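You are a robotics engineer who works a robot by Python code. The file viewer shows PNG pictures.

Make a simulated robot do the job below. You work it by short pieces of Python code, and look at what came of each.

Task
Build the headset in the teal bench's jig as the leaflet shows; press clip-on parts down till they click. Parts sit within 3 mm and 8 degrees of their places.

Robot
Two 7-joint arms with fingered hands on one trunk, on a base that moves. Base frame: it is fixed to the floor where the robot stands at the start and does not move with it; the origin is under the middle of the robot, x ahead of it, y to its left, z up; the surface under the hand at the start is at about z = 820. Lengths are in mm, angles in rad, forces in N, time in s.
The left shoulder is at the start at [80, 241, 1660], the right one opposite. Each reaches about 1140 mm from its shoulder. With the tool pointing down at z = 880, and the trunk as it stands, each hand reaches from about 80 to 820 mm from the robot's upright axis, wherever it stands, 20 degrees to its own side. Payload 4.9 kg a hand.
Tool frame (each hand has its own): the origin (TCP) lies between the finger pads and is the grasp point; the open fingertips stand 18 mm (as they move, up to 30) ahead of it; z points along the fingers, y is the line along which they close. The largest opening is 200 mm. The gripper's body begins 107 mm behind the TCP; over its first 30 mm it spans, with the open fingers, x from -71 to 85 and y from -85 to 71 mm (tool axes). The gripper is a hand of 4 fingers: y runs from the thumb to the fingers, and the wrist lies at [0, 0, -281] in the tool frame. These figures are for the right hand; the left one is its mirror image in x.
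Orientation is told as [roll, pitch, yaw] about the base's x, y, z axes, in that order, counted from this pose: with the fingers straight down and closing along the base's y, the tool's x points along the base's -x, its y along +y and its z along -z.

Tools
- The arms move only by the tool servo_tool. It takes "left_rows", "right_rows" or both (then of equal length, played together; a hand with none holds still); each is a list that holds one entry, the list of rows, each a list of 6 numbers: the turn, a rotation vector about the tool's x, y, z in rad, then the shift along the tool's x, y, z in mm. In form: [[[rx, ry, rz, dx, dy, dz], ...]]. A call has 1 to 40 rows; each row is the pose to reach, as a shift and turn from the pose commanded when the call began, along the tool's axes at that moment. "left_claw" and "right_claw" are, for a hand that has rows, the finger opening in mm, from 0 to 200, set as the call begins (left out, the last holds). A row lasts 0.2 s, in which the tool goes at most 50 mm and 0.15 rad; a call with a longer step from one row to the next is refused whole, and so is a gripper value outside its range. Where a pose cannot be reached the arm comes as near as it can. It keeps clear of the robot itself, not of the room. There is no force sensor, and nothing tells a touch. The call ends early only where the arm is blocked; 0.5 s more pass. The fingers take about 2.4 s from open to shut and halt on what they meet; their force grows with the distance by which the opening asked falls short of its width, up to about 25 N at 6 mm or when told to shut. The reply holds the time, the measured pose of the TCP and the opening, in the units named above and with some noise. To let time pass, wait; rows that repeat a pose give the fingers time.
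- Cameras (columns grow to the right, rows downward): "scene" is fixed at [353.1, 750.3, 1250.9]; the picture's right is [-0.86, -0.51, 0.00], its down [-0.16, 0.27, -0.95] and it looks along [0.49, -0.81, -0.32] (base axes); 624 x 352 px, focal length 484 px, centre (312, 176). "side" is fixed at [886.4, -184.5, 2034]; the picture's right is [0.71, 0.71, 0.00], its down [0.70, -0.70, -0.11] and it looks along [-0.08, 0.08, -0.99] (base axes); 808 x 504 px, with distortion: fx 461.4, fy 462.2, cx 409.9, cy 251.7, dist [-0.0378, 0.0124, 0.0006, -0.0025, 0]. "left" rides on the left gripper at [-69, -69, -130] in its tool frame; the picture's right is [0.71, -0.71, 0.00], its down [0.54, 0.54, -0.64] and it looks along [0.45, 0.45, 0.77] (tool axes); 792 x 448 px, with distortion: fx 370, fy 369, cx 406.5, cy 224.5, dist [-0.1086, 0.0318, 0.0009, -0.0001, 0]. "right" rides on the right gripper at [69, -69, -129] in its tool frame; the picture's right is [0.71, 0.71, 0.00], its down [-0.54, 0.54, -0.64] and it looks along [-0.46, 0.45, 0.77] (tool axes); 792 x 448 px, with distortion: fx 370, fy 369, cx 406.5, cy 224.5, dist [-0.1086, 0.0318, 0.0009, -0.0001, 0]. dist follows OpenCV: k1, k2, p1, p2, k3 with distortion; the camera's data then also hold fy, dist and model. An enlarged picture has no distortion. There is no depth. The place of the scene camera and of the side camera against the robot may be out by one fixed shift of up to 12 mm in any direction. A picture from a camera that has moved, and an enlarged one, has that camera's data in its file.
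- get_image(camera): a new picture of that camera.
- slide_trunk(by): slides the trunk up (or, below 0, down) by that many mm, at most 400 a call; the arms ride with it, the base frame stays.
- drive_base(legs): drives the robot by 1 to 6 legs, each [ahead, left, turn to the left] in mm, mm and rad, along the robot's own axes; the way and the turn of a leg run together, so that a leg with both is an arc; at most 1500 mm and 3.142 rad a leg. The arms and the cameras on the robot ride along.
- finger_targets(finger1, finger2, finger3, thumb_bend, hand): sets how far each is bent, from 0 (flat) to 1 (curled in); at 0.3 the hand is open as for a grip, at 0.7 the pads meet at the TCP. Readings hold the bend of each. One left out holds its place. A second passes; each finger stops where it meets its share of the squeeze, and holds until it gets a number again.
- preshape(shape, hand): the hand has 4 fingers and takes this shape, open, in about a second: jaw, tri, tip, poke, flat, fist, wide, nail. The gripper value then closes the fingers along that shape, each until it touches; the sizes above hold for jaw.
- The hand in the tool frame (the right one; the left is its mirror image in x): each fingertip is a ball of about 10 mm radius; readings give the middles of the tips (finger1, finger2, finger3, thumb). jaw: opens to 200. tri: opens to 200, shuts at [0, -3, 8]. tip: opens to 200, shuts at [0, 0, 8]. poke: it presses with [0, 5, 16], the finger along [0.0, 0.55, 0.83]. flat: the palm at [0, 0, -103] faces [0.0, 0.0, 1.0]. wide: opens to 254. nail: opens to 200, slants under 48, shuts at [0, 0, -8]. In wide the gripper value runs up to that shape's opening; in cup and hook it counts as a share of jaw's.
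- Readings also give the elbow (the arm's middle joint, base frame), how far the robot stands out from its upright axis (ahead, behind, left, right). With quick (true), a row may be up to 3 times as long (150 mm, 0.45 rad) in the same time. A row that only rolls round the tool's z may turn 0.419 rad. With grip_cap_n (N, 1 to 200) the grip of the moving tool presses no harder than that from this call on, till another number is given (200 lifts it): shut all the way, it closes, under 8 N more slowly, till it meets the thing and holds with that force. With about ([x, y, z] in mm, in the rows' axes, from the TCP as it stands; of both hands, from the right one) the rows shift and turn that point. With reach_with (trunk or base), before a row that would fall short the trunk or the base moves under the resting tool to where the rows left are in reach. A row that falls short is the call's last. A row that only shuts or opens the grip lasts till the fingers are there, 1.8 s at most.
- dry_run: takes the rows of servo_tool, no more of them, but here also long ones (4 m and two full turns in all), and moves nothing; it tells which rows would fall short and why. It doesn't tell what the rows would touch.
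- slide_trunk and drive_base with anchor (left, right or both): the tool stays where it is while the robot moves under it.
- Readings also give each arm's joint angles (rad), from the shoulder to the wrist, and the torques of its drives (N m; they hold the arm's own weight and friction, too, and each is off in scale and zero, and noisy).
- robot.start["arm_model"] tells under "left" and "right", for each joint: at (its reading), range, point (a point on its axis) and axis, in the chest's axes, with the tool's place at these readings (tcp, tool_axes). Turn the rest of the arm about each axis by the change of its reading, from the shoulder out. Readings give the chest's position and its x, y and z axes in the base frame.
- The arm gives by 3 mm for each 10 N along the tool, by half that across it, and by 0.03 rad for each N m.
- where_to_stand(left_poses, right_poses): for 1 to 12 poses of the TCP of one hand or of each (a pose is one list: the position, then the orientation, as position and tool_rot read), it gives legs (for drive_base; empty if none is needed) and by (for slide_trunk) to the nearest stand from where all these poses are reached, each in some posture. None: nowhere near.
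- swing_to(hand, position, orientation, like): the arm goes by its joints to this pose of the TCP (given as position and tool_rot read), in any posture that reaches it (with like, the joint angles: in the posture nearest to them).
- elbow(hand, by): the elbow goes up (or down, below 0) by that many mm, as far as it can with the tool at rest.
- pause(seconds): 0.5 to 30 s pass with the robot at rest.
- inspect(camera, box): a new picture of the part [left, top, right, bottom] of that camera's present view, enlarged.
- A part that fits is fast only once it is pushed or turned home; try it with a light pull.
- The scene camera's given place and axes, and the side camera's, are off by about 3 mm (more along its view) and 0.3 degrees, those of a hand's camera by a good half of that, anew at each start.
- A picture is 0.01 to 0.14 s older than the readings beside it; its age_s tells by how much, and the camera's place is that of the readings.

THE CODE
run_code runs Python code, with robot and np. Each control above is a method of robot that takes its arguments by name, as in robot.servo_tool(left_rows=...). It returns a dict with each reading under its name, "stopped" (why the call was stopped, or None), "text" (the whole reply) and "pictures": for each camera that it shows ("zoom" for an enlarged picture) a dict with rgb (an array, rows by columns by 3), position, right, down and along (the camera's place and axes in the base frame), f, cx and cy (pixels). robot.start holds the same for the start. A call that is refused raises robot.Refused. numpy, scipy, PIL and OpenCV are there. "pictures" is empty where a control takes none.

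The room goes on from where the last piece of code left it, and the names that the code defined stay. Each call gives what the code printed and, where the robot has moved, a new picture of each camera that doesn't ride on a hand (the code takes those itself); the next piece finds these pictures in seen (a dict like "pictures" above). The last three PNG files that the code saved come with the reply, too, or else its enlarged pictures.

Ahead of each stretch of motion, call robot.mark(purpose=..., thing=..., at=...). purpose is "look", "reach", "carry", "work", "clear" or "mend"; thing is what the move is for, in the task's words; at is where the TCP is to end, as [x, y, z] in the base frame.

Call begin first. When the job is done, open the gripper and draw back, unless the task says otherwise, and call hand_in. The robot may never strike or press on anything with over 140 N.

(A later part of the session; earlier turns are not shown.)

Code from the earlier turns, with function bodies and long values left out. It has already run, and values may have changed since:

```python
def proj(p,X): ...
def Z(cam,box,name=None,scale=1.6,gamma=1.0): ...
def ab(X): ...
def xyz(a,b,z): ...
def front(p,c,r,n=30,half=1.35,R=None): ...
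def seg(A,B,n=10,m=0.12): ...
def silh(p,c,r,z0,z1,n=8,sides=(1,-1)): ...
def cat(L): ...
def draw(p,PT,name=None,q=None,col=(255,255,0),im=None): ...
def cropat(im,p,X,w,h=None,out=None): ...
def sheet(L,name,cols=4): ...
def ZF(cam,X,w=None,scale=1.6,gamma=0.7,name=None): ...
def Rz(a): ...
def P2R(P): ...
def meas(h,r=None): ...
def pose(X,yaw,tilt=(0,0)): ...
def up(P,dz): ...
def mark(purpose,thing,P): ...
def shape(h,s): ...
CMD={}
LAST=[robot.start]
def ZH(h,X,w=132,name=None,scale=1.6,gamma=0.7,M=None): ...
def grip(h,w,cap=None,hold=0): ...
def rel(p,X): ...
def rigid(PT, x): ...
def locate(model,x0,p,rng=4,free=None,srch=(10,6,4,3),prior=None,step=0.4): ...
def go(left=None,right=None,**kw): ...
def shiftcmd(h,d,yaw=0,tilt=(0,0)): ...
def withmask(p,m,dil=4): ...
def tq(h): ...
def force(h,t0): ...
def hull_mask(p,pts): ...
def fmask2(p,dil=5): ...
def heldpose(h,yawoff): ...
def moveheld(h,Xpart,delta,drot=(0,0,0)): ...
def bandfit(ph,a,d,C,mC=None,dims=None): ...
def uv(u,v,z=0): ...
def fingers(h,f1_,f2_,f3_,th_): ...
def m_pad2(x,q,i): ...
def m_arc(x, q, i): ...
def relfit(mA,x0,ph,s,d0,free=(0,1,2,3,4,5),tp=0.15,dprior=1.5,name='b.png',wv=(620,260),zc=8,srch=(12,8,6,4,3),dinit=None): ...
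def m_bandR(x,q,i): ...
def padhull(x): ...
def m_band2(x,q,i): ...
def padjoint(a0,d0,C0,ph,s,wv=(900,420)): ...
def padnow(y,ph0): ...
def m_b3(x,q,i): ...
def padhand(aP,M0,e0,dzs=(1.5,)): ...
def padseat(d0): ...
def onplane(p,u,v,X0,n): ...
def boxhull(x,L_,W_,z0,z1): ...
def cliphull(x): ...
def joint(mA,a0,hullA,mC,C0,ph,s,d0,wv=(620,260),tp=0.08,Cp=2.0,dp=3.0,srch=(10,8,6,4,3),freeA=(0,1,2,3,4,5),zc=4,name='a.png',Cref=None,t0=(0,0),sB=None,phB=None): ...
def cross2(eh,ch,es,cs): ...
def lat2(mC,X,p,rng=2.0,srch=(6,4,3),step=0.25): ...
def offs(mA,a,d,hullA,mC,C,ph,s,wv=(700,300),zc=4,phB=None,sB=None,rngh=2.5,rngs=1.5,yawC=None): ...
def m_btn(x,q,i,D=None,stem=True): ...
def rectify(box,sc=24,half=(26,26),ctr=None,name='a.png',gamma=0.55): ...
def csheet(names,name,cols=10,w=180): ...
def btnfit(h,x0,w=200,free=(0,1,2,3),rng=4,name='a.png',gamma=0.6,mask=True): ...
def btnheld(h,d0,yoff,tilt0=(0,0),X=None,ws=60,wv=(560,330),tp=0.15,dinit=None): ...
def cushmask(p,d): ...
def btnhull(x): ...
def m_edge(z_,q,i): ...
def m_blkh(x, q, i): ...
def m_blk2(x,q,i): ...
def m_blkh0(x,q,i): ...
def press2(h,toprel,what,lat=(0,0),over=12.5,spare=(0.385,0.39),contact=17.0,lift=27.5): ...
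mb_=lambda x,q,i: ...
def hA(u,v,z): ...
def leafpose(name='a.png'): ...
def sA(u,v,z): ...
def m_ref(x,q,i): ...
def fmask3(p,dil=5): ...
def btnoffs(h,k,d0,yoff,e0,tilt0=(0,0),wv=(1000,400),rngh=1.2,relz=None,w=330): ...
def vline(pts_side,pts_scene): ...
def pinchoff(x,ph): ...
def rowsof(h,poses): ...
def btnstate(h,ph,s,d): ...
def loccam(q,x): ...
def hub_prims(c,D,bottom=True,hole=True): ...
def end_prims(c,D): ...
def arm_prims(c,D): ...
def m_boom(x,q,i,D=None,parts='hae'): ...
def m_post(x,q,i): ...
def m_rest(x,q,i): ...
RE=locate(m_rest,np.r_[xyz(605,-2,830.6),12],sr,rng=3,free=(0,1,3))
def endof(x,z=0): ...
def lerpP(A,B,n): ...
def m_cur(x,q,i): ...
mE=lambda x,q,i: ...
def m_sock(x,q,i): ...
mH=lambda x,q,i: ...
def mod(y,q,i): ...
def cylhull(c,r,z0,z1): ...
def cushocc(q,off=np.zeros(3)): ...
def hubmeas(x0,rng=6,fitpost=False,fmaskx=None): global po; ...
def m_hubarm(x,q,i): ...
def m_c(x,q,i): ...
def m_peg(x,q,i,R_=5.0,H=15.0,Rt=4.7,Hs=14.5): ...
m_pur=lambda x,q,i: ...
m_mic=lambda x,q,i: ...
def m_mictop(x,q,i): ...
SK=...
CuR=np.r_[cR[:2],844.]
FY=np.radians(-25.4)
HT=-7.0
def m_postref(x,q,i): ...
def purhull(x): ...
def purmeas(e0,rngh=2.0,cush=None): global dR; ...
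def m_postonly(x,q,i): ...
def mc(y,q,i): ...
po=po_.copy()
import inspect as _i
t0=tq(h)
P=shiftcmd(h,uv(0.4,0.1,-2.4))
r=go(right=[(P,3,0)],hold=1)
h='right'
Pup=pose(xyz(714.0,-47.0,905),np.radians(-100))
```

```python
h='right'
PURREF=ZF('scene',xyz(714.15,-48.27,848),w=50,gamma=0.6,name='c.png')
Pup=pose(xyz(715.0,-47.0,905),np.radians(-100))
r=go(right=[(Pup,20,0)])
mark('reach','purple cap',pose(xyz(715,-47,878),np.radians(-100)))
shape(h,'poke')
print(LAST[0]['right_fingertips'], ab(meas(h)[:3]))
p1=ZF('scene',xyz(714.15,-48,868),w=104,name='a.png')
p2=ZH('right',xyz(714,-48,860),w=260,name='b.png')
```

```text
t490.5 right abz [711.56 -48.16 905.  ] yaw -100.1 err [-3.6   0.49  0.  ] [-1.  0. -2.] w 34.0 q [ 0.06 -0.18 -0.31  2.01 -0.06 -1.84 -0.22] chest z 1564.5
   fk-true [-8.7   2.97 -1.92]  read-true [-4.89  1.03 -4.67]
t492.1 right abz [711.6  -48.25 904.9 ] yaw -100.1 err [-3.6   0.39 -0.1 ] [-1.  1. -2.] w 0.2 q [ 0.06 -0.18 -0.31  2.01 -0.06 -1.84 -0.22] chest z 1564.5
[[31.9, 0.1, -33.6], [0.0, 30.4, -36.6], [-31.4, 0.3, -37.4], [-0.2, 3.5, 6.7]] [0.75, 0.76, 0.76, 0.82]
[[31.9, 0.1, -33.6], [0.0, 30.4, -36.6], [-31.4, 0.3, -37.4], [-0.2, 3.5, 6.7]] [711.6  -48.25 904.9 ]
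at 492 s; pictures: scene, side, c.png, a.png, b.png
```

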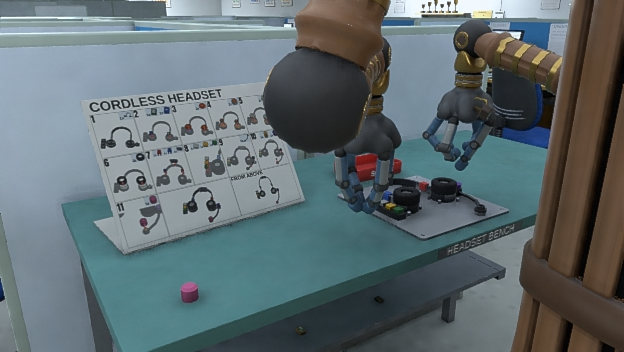

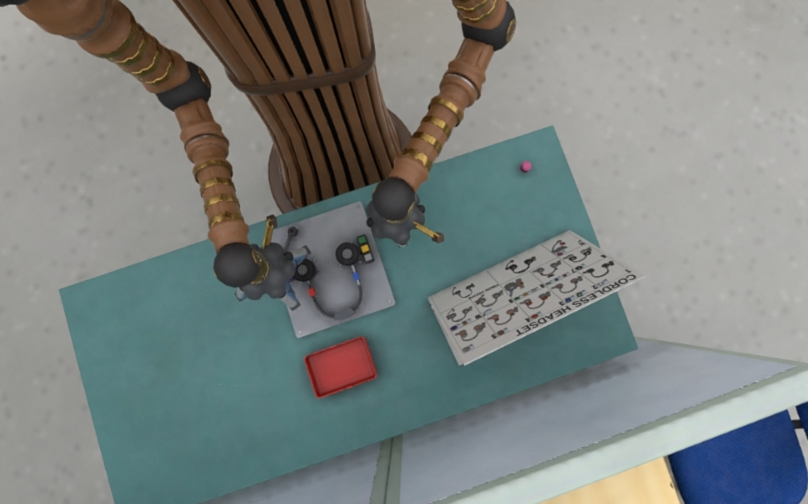

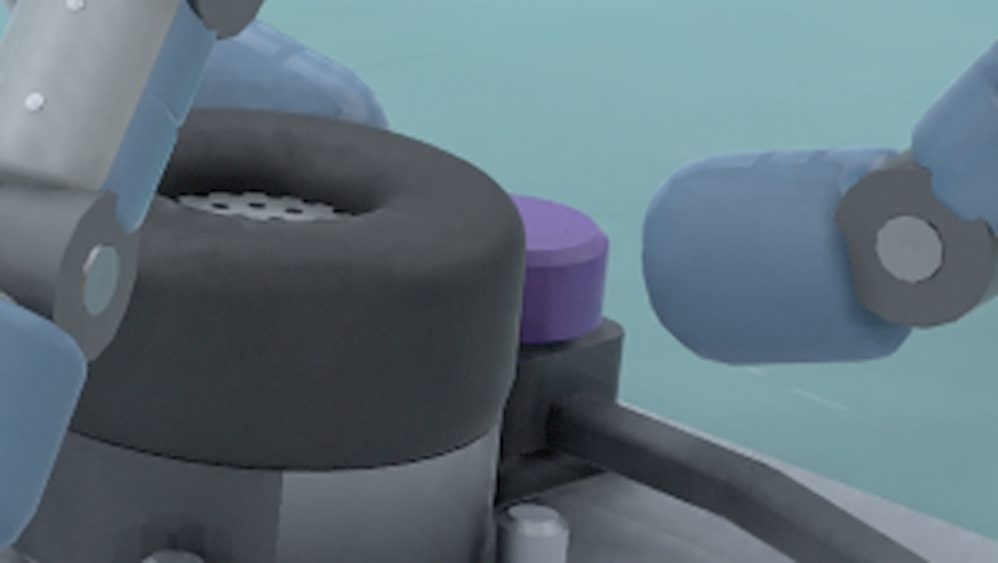

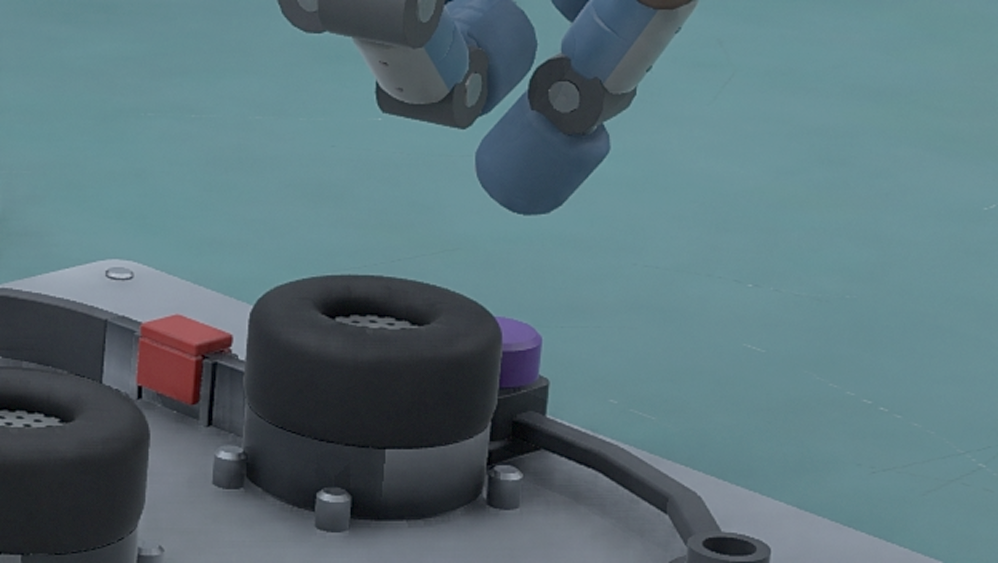

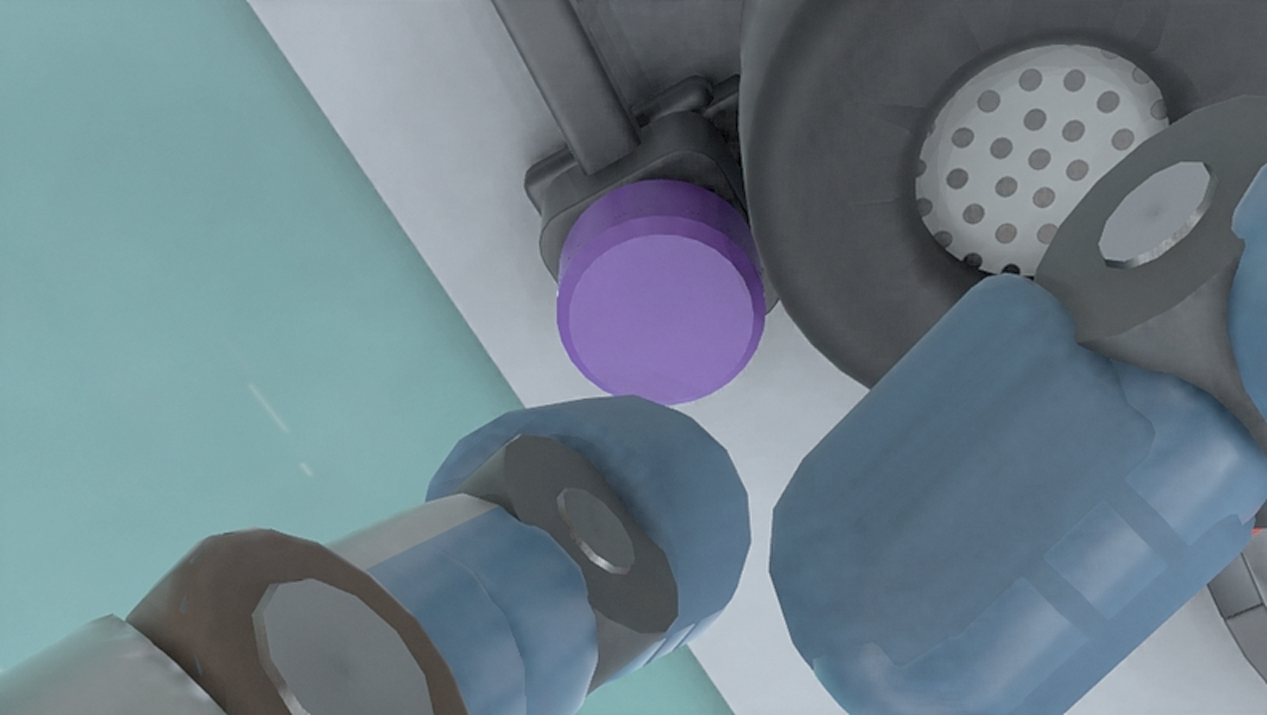

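```python
h='right'
x0=np.r_[xyz(714.15,-48.27,844)-np.array([-1,-5,-3]),0,0,0]
ph=ZH(h,x0[:3]+[0,0,8],w=180)
ph2=ph
x=locate(m_pur,x0,ph,rng=6,free=(0,1,2))
print(ab(x[:3]), rel(ph,x[:3]), rel(ph,x[:3]+[0,0,10.9]))
x=locate(m_pur,x0,ph,rng=6,free=(0,1))
print(ab(x[:3]), rel(ph,x[:3]), rel(ph,x[:3]+[0,0,10.9]))
draw(ph,m_pur(x,ph,0),'a.png')
print(ab(meas(h)[:3]),ab(CMD[h][:3]))
```

```text
fit n=70 med=0.51 px inl=0.93
[712.16 -43.49 845.66] [ 4.47  1.92 59.23] [ 4.46  1.91 48.33]
  fit n=68 med=0.62 px inl=0.74
[711.64 -43.21 847.  ] [ 4.88  1.5  57.89] [ 4.87  1.49 46.99]
[711.6  -48.25 904.9 ] [715. -47. 905.]
at 492 s; pictures: a.png
```

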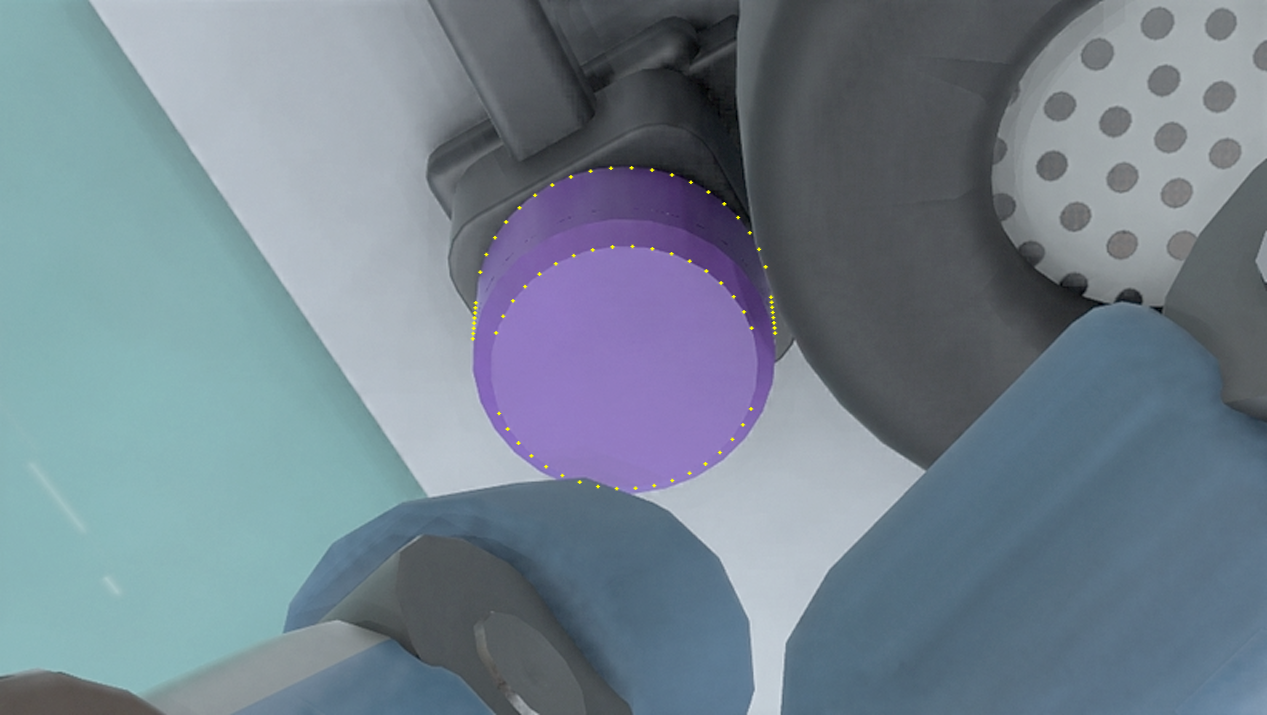

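```python
h='right'
Rm=P2R(meas(h))
P=shiftcmd(h,Rm@np.array([2.0,2.5,24.5]))
r=go(right=[(P,12,0)],grip_cap_n=200)
print(r['right_fingertips'])
ph=ZH(h,xyz(712.2,-43.5,853),w=220,name='b.png')
x=locate(m_pur,np.r_[xyz(712.2,-43.5,845.8),0,0,0],withmask(ph,fmask2(ph),3),rng=5,free=(0,1,2))
print(ab(x[:3]), rel(ph,x[:3]+[0,0,10.9]))
draw(ph,m_pur(x,ph,0),'b.png')
p1=ZF('scene',xyz(714.15,-48.27,856),w=70,gamma=0.6,name='a.png')
```

```text
t493.1 right abz [713.23 -44.54 880.1 ] yaw -100.0 err [-3.28  1.48 -0.4 ] [-3.  2. -1.] w 0.2 q [ 0.06 -0.18 -0.31  1.95 -0.06 -1.77 -0.21] chest z 1564.5
   fk-true [-7.6   2.48 -3.26]  read-true [-5.05  2.06 -5.06]
[[34.1, -0.2, -38.9], [-0.1, 33.5, -38.4], [-34.3, -0.4, -38.5], [0.4, 0.0, 8.1]]
Traceback (most recent call last):
  File "code369", line 7, in <module>
    x=locate(m_pur,np.r_[xyz(712.2,-43.5,845.8),0,0,0],withmask(ph,fmask2(ph),3),rng=5,free=(0,1,2))
                                                       ~~~~~~~~^^^^^^^^^^^^^^^^^
  File "code97", line 5, in withmask
    prep(p); q=dict(p); q['_mask']=p.get('_mask',True)&~ndi.binary_dilation(m,iterations=dil); return q
                                                        ~~~~~~~~~~~~~~~~~~~^^^^^^^^^^^^^^^^^^
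RuntimeError: data type not supported
at 493 s; pictures: scene, side, b.png
```

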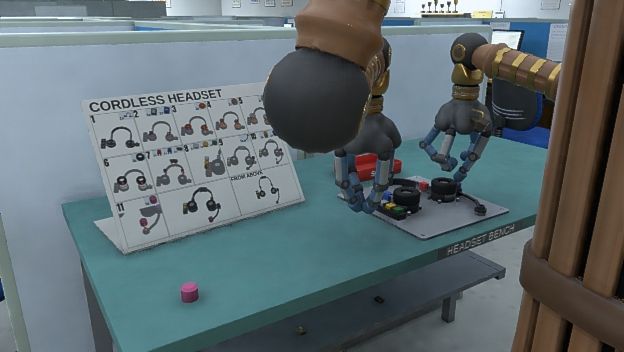

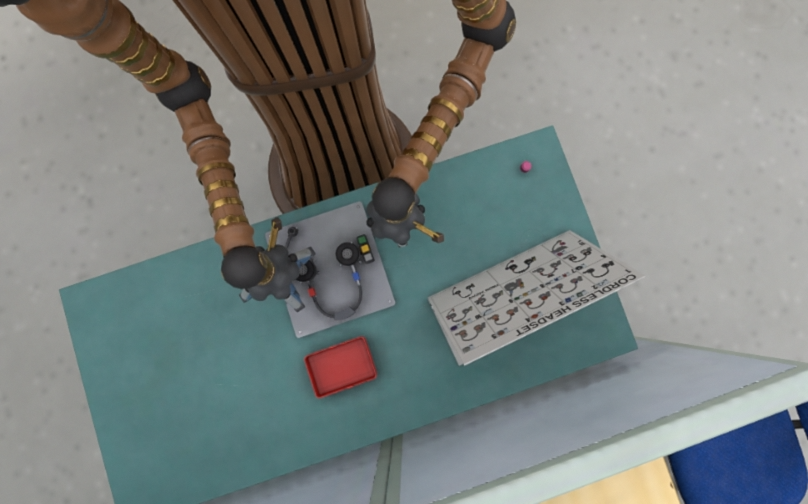

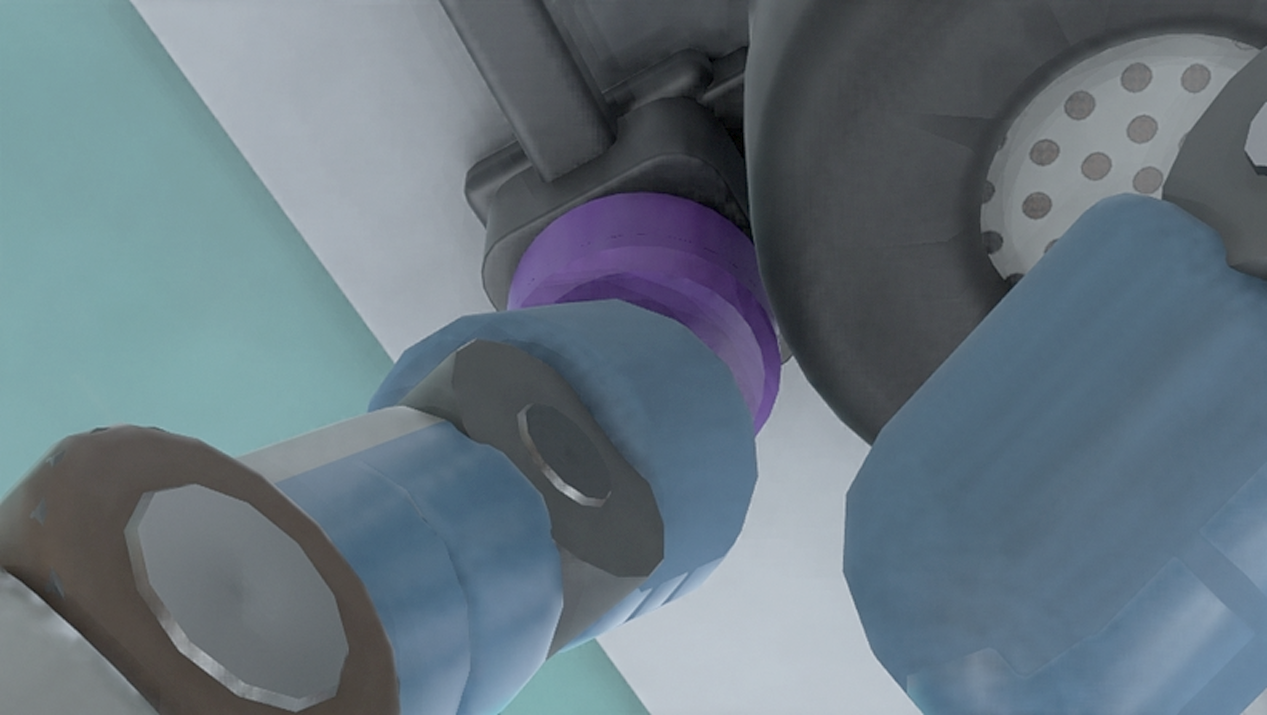

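```python
h='right'
x=locate(m_pur,np.r_[xyz(712.2,-43.5,845.8),0,0,0],fmask2(ph),rng=5,free=(0,1))
print(ab(x[:3]), rel(ph,x[:3]+[0,0,10.9]))
draw(ph,m_pur(x,ph,0),'b.png')
p1=ZF('scene',xyz(714.15,-48.27,856),w=70,gamma=0.6,name='a.png')
```

```text
fit n=43 med=0.47 px inl=0.81
[711.83 -42.56 845.8 ] [ 2.36 -0.76 23.39]
at 493 s; pictures: b.png, a.png
```

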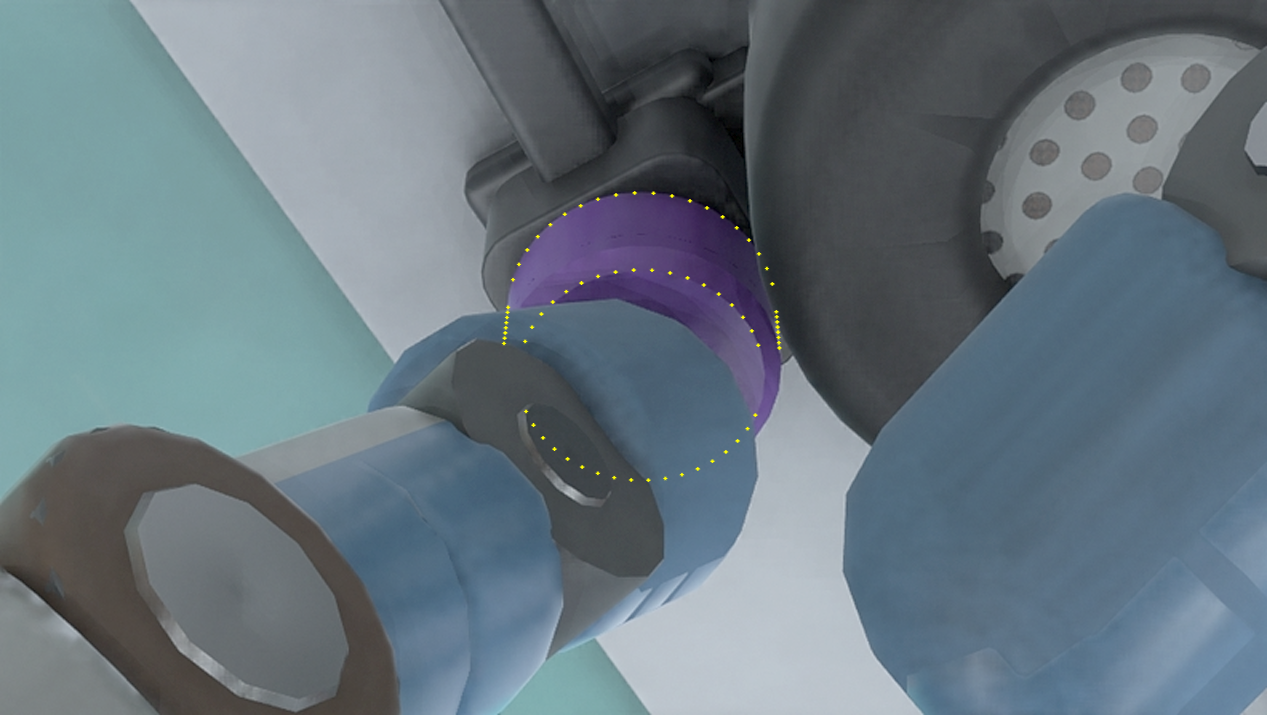

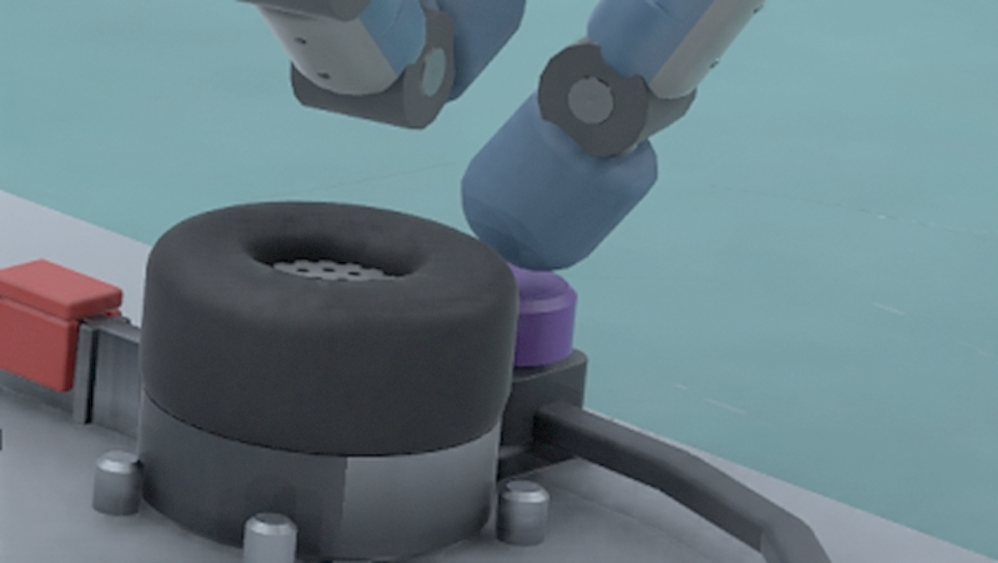

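```python
h='right'
Xp=xyz(714.15,-48.27,848)
A_=ZF('scene',Xp,w=40,gamma=0.55)
t0=tq(h); Z0=CMD[h][2]
P=up(CMD[h],-19)
mark('work','purple cap',P)
r=go(right=[(P,5,0)],hold=2,grip_cap_n=200)
print(force(h,t0), r['right_fingertips'])
B_=ZF('scene',Xp,w=40,gamma=0.55)
from PIL import Image
def g_(p,g=0.55): return (255*(p['rgb']/255.)**g).astype(np.uint8)
Image.fromarray(np.hstack([g_(A_),g_(B_)])).resize((1800,int(1800*A_['rgb'].shape[0]/A_['rgb'].shape[1]/2)),Image.LANCZOS).save('a.png')
```

```text
t494.8 right abz [713.14 -44.14 875.4 ] yaw -100.0 err [-3.18  1.88 13.9 ] [-3.  1. -1.] w 0.2 q [ 0.06 -0.18 -0.3   1.93 -0.06 -1.76 -0.22] chest z 1565.4
   fk-true [-9.85  2.44 10.62]  read-true [-5.14  2.46  9.24]
(np.float64(-28.982482680605123), array([ 16.82,  -3.23, -38.62])) [[34.1, -0.2, -38.9], [-0.1, 33.5, -38.4], [-34.3, -0.4, -38.5], [0.4, 2.8, 7.9]]
at 495 s; pictures: scene, side, a.png
```

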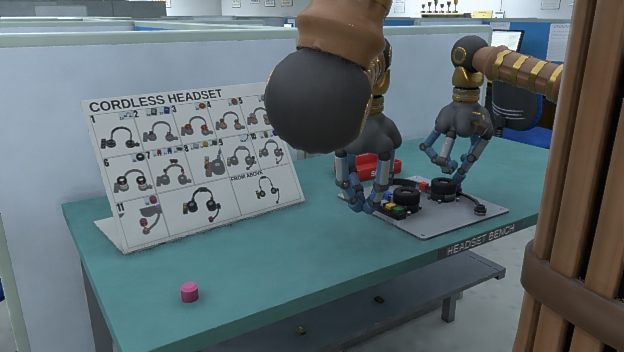

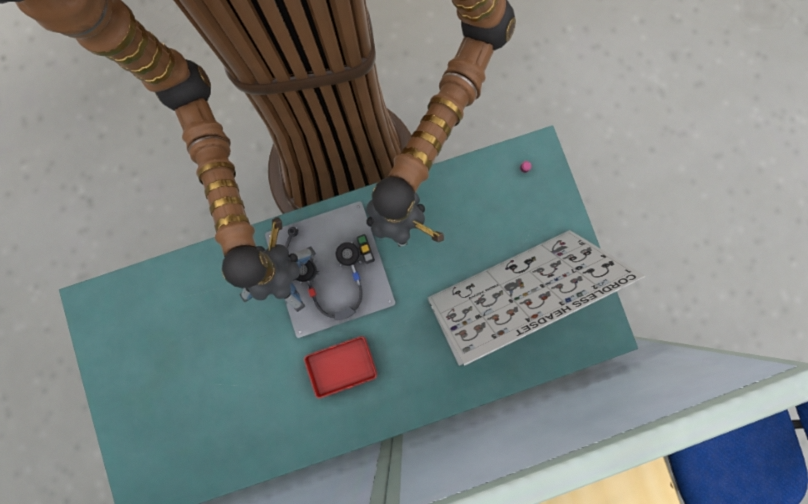

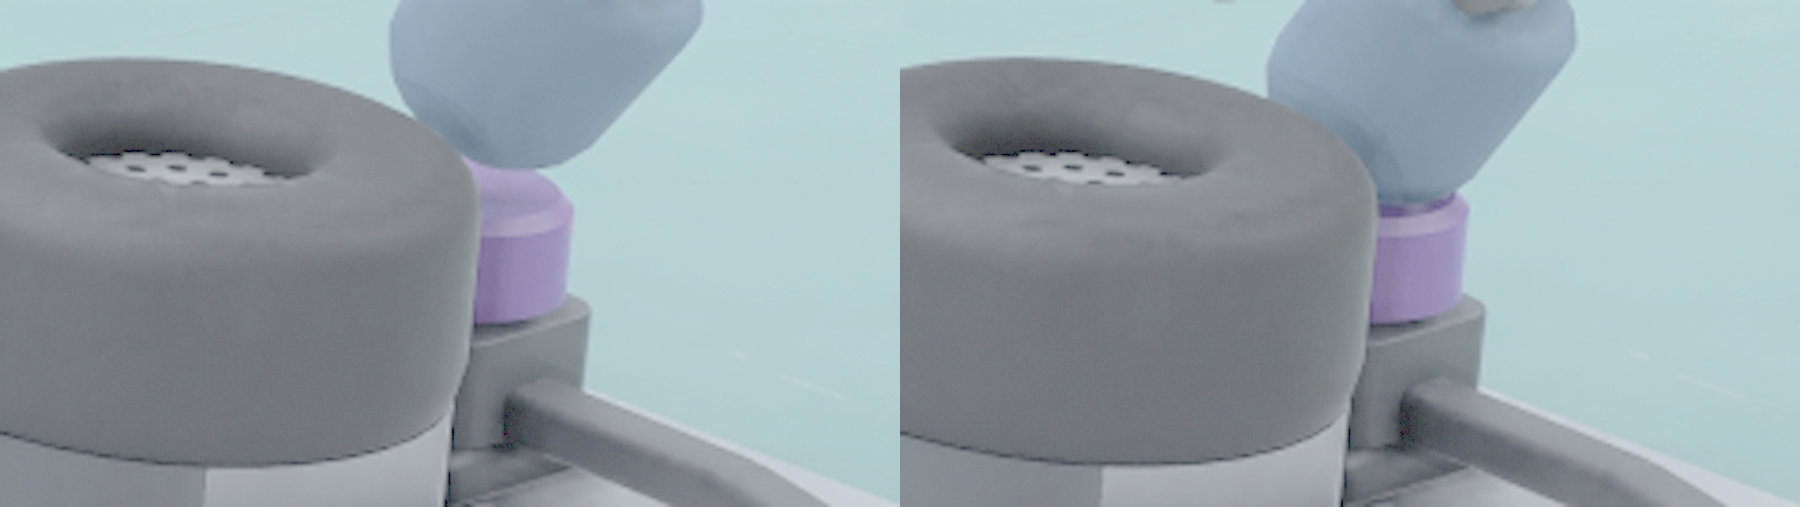

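```python
def m_purS(x,q,i):
    c=dict(position=np.array(q['position'])-x[:3])
    return rigid(cat([front(c,np.array([0,0,0.1]),11.9,40,1.4),silh(c,np.zeros(3),11.9,0.8,9,8)]),np.r_[x[:3],0,0,0])
import copy
def purz(p,name=None):
    Xc=xyz(*ab(CuR[:3])[:2],844)
    m=hull_mask(p,cylhull(Xc,30.3,26)) if 'cylhull' in globals() else None
    return m
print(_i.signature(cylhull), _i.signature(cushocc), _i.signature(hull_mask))
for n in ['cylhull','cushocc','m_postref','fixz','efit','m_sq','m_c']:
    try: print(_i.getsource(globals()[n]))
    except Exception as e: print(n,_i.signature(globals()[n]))
# simple pixel comparison
from scipy import ndimage as ndi
def pm(p):
    r=p['rgb'].astype(float); return ndi.gaussian_filter((r[...,0]+r[...,2])/2-r[...,1],1.5)
for nm,p in (('release',PURREF),('hover',A_),('press',B_)):
    M=pm(p); out=[]
    for du in (-1,1,3):
        # vertical scan through the cap's front
        d=np.array(p['position'])-Xp; d[2]=0; d/=np.linalg.norm(d); s=np.cross([0,0,1],d)
        base=Xp+d*np.sqrt(11.9**2-(du+2)**2)+s*(du+2)
        zs=np.arange(839,850,0.05); uvp=proj(p,np.c_[np.tile(base[:2],(len(zs),1)),zs])
        v=ndi.map_coordinates(M,[uvp[:,1],uvp[:,0]],order=1)
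        lo,hi=v[:30].mean(),v[-30:].mean(); k=np.argmax(v>(lo+hi)/2); out.append(round(zs[k],2))
    print(nm,out)
ph=ZH('right',xyz(712.2,-43.5,845),w=132,name='b.png',gamma=0.5)
```

```text
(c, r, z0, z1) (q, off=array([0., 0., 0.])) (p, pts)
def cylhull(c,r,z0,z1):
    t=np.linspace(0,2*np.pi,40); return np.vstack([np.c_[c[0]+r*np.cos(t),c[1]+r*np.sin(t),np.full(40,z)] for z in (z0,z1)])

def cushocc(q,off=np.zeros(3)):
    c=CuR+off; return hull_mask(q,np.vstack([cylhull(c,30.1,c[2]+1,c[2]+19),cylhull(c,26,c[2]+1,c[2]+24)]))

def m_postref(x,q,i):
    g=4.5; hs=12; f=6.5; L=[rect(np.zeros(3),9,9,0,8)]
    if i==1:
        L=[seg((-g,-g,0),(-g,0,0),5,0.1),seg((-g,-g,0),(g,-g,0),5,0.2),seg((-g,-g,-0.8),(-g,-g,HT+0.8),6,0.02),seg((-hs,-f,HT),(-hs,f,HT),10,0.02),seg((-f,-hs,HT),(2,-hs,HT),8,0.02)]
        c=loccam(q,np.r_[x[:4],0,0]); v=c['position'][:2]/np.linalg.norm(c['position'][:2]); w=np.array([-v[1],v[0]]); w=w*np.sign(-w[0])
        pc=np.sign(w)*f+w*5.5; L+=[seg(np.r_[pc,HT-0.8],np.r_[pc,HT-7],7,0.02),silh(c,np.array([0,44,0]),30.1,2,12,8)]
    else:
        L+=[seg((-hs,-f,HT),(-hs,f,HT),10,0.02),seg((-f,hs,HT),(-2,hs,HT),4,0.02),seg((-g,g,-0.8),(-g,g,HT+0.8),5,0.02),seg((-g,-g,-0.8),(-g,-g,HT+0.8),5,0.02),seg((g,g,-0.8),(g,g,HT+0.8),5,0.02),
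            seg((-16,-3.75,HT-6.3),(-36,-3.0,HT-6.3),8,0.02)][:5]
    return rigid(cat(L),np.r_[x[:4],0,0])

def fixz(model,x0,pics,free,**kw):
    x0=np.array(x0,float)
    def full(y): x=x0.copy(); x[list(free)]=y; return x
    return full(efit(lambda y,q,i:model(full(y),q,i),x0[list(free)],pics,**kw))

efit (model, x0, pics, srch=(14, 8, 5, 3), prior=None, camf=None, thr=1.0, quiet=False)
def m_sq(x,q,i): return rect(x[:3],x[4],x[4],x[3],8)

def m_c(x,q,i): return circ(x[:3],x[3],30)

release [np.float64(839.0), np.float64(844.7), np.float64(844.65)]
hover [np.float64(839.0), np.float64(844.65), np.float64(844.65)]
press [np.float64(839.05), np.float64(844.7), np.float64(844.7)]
at 495 s; pictures: b.png
```

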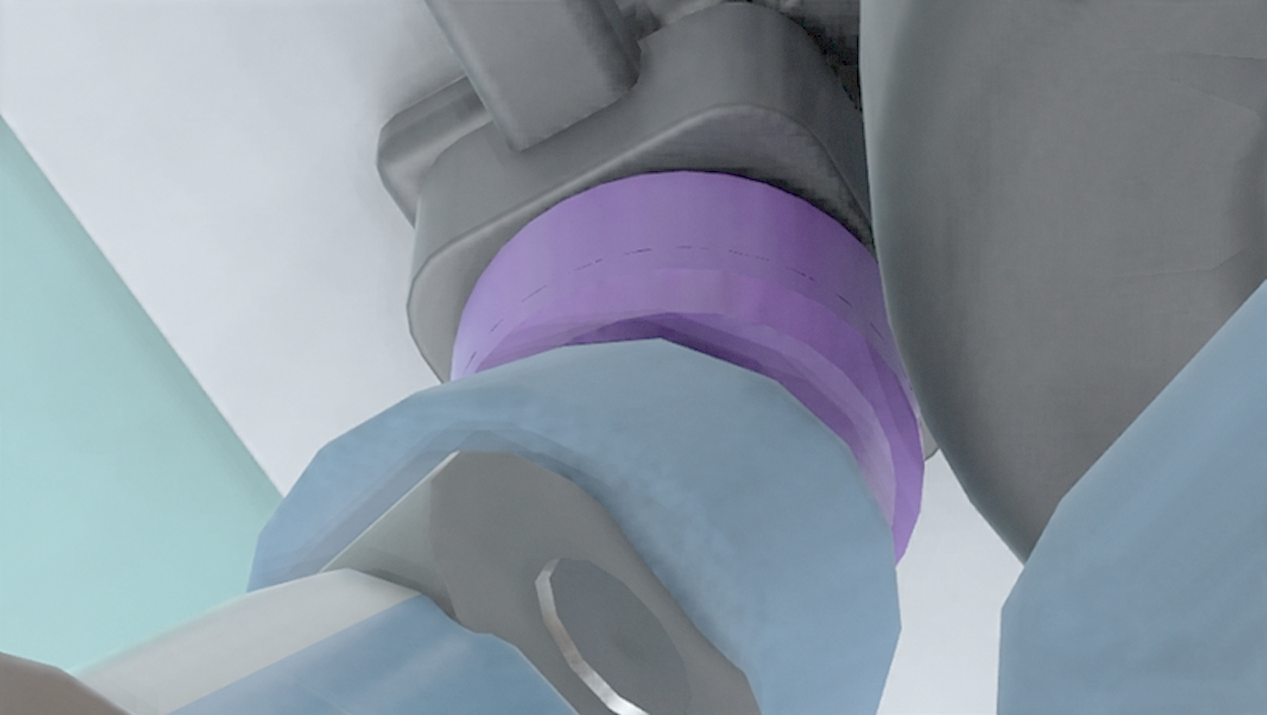

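```python
def ZB(cam,box,name=None,gamma=0.9,scale=1.6):
    return Z(cam,box,name,scale,gamma)
a=ZB('scene',[205,128,309,187],'a.png')
b=ZB('scene',[110,178,230,246],'b.png')
c=ZB('side',[440,250,620,362],'c.png')
```

```text
at 495 s; pictures: a.png, b.png, c.png
```

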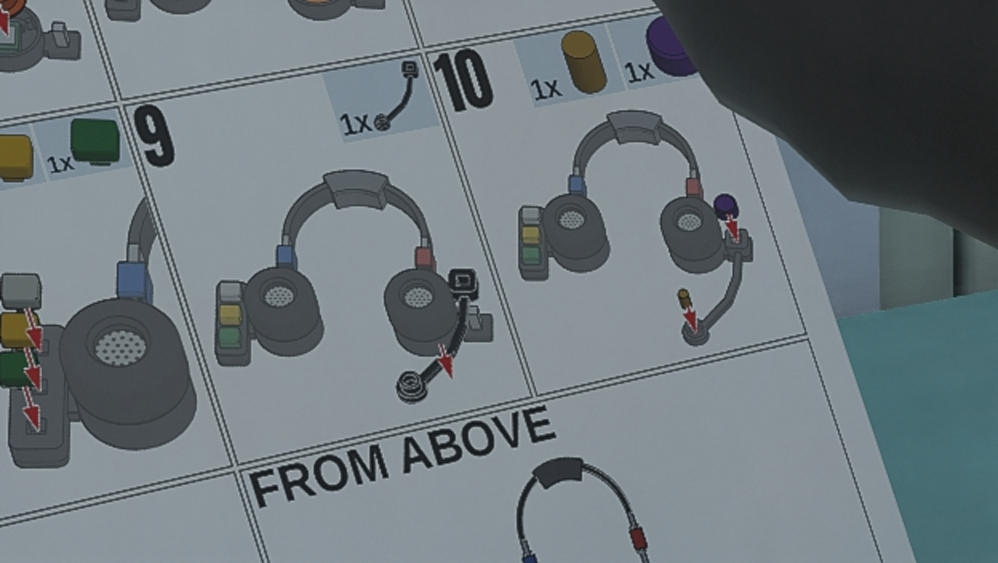

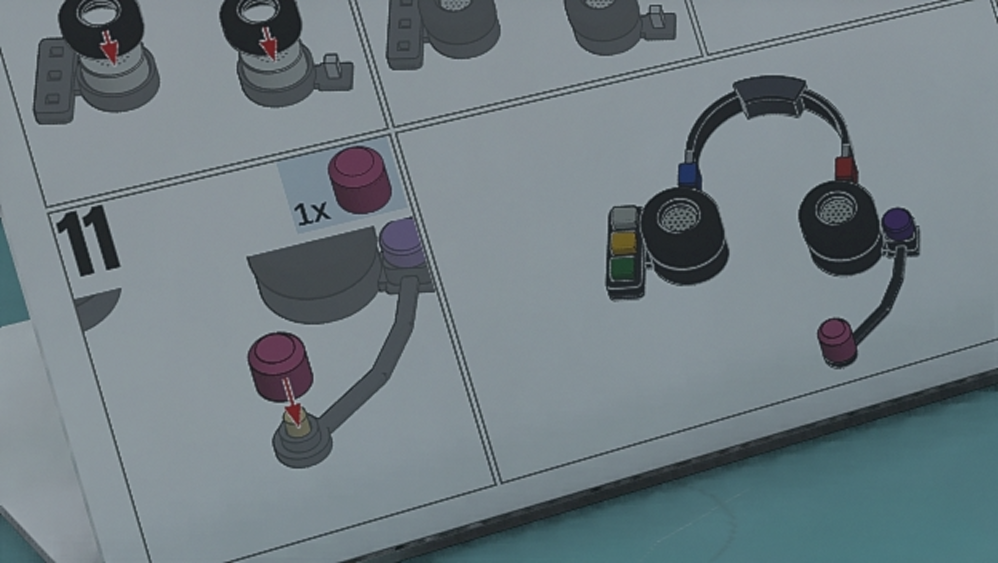

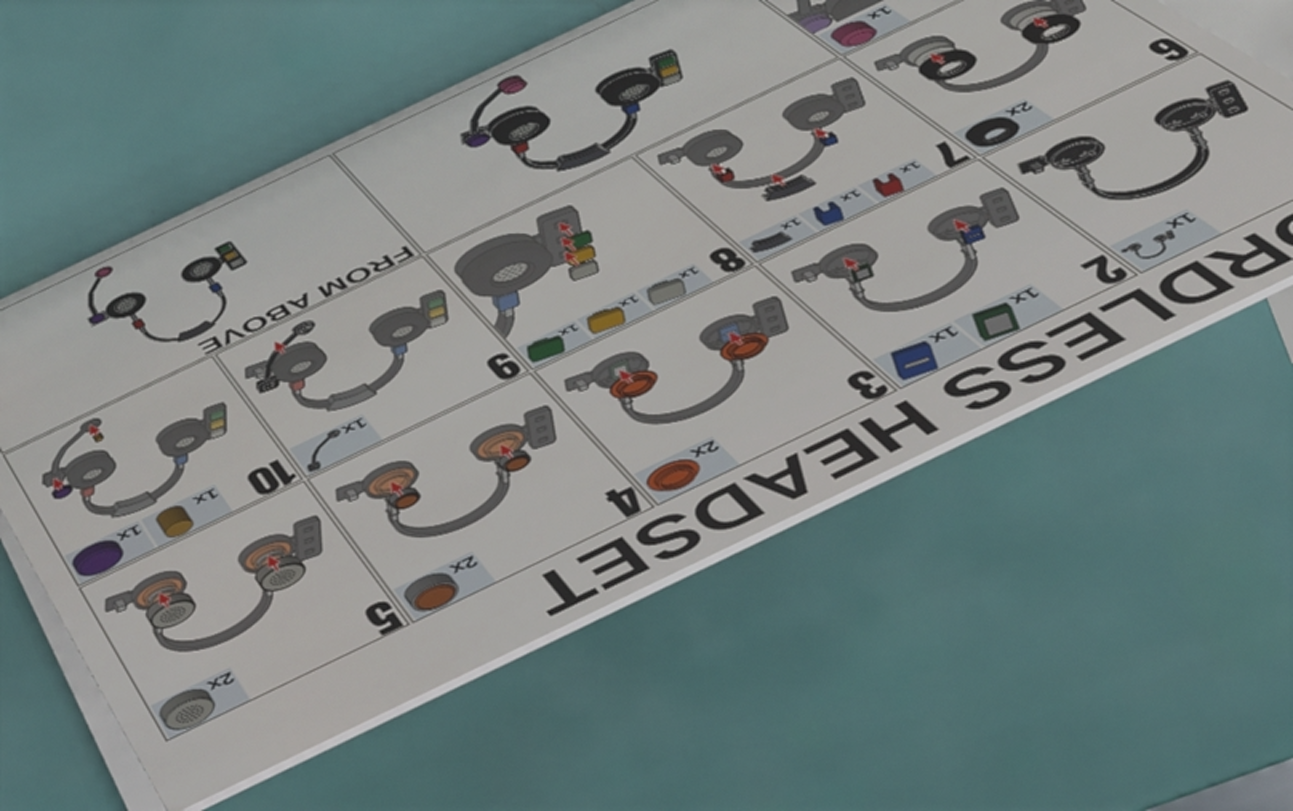

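```python
print(HT)
S=ZF('scene',xyz(712,-48.27,845),w=104)
Ss=[ZF('scene',xyz(712,-48.27,845),w=104) for _ in range(5)]
Sm=dict(S); Sm['rgb']=np.mean([s['rgb'].astype(float) for s in Ss+[S]],0).astype(np.uint8)
for k in list(Sm):
    if k.startswith('_'): del Sm[k]
u,v=proj(Sm,xyz(712,-48.27,845))[0]
cr=Sm['rgb'][int(v-45):int(v+45),int(u-55):int(u+55)].astype(float)
cr=np.clip((cr-5)/110,0,1)**0.7*255
Image.fromarray(cr.astype(np.uint8)).resize((1210,990),Image.BICUBIC).save('a.png')
print(Sm['rgb'].shape, Sm['f'])
# seam height from the hand picture
x=locate(m_pur,np.r_[xyz(712.2,-43.5,845.8),0,0,0],fmask2(ph),rng=5,free=(0,1))
c=dict(position=np.array(ph['position'])-x[:3])
im=None
for zz,col in ((0,(255,255,0)),(6,(0,255,0)),(7,(255,0,0))):
    im=draw(ph,rigid(front(c,np.array([0,0,zz]),11.9,14,1.2),np.r_[x[:3],0,0,0]),col=col,im=im)
print(type(im))
(im if hasattr(im,'save') else Image.fromarray(im)).save('b.png')
```

```text
-7.0
(563, 998, 3) 4615.84
  fit n=39 med=0.67 px inl=0.69
<class 'numpy.ndarray'>
at 495 s; pictures: a.png, b.png
```

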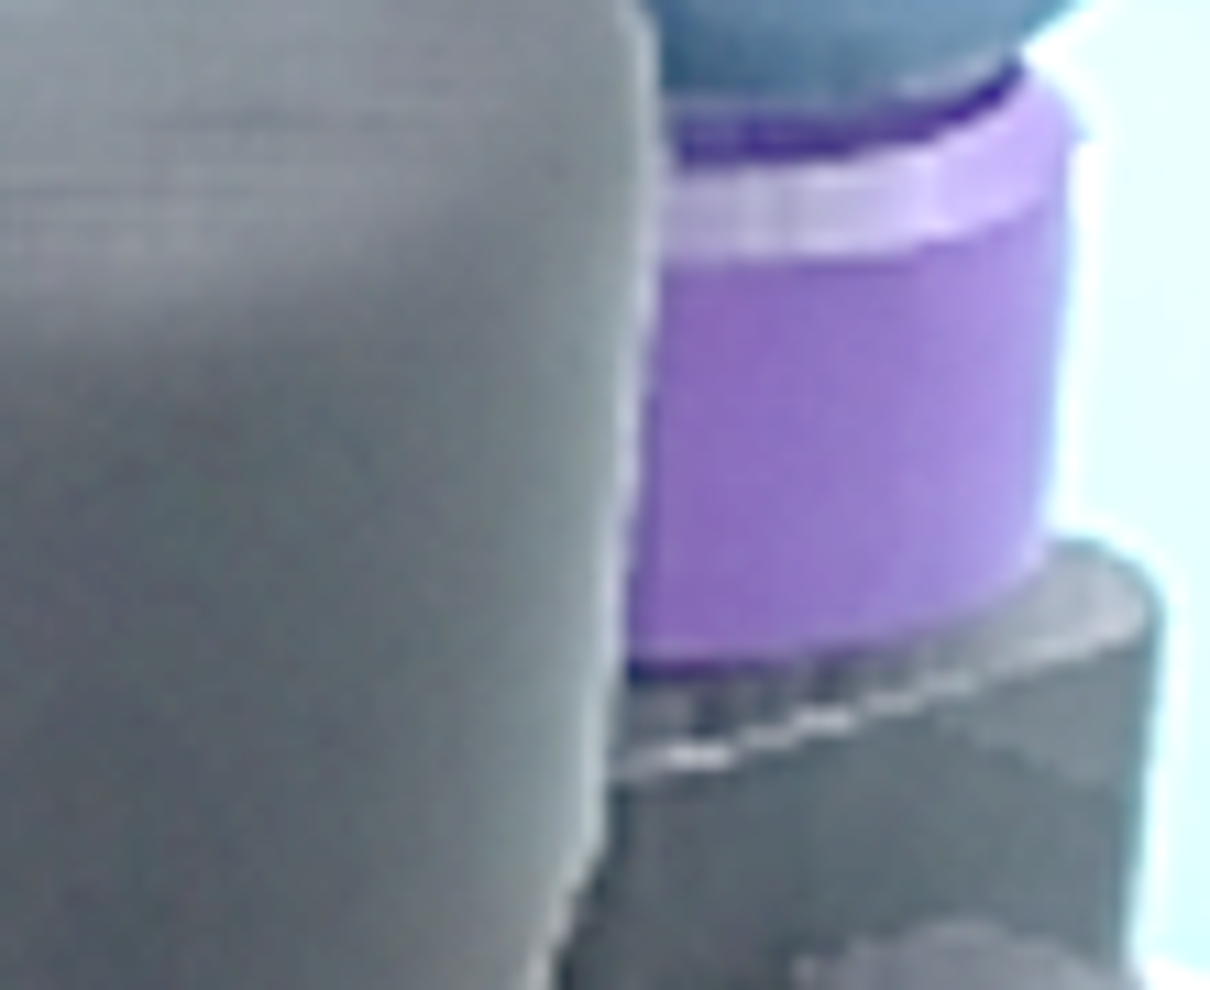

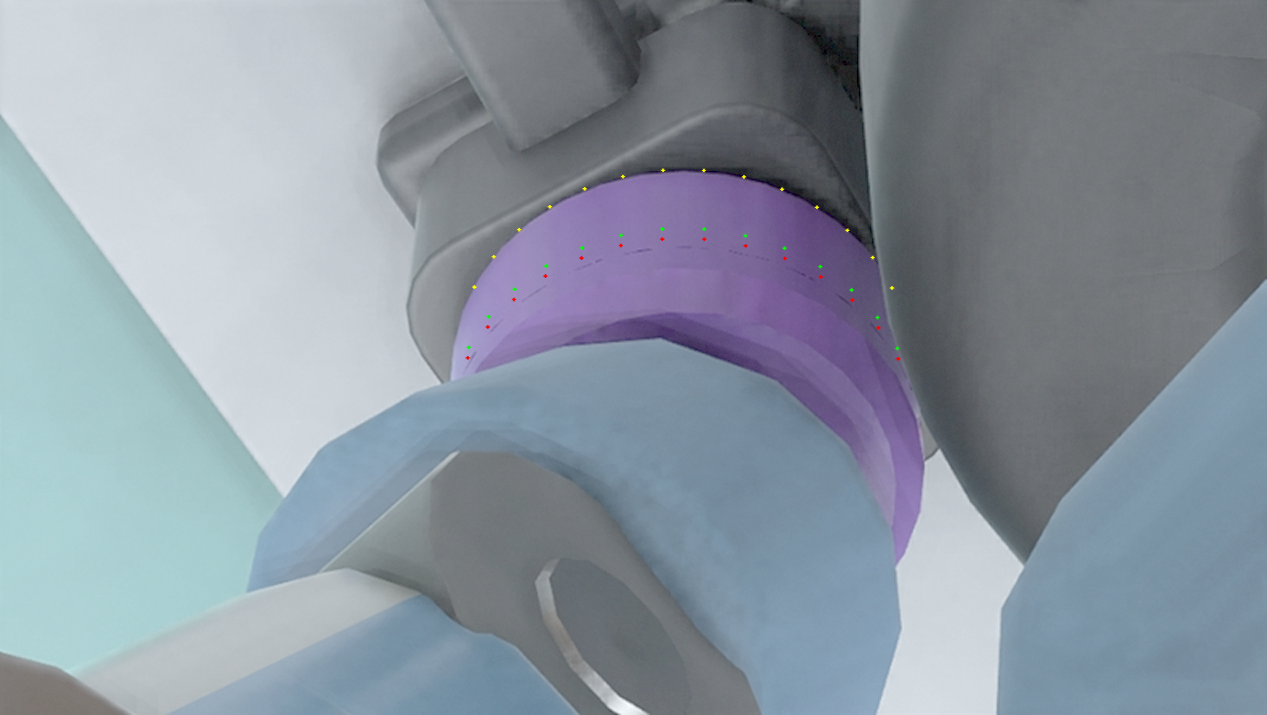

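```python
def m_hubtop(x,q,i):
    hs=12; f=6.5; rc=5.5
    def arc(cu,cv,a0,a1,n=8):
        L=[]
        A=np.radians(np.linspace(a0,a1,n+1))
        for k in range(n): L.append(seg((cu+rc*np.cos(A[k]),cv+rc*np.sin(A[k]),0),(cu+rc*np.cos(A[k+1]),cv+rc*np.sin(A[k+1]),0),1,0.5))
        return L
    L=[seg((-hs,-f,0),(-hs,f,0),12,0.02)]+arc(-f,-f,180,270)
    if i==0: L+=arc(-f,f,90,180)+[seg((-f,hs,0),(-2,hs,0),4,0.02)]
    return rigid(cat(L),np.r_[x[:4],0,0])
Hh=lat2(m_hubtop,np.r_[xyz(712.2,-43.0,845.8)-[0,0,1.2],FY],fmask2(ph),rng=2.5)
mS=lambda x,q,i:m_hubtop(x,q,1)
Hs=lat2(mS,np.r_[xyz(714.15,-48.27,843),FY],Sm,rng=1.5,srch=(4,3,2))
xh=locate(m_pur,np.r_[xyz(712.2,-43.5,845.8),0,0,0],fmask2(ph),rng=3,free=(0,1))
mP=lambda x,q,i:m_pur(np.r_[x[:3],0,0,0],q,i)
xs=lat2(m_purS,np.r_[xyz(714.15,-48.27,844.6),0],withmask(Sm,cushocc(Sm),2),rng=1.5,srch=(4,3,2))
e,gap=cross2(xh[:3]-Hh[:3],xh[:3]-ph['position'],xs[:3]-Hs[:3],xs[:3]-Sm['position'])
print(Rz(FY).T@e,gap, ab(Hs[:3]),ab(xs[:3]))
i1=draw(ph,m_hubtop(Hh,ph,0),col=(0,255,0),im=draw(ph,m_pur(xh,ph,0)))
i2=draw(Sm,mS(Hs,Sm,1),col=(0,255,0),im=draw(Sm,m_purS(xs,Sm,1)))
sheet([cropat(i1,ph,xh[:3],700,630,800),cropat(i2,Sm,xs[:3],140,126,800)],'a.png',2)
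```

```text
fit n=30 med=0.80 px inl=0.73
  fit n=20 med=0.38 px inl=0.95
  fit n=39 med=0.67 px inl=0.69
  fit n=23 med=0.07 px inl=1.00
[-0.14  0.1   1.76] 0.3489180524892365 [714.5  -47.69 842.94] [714.6  -47.62 844.69]
at 495 s; pictures: a.png
```

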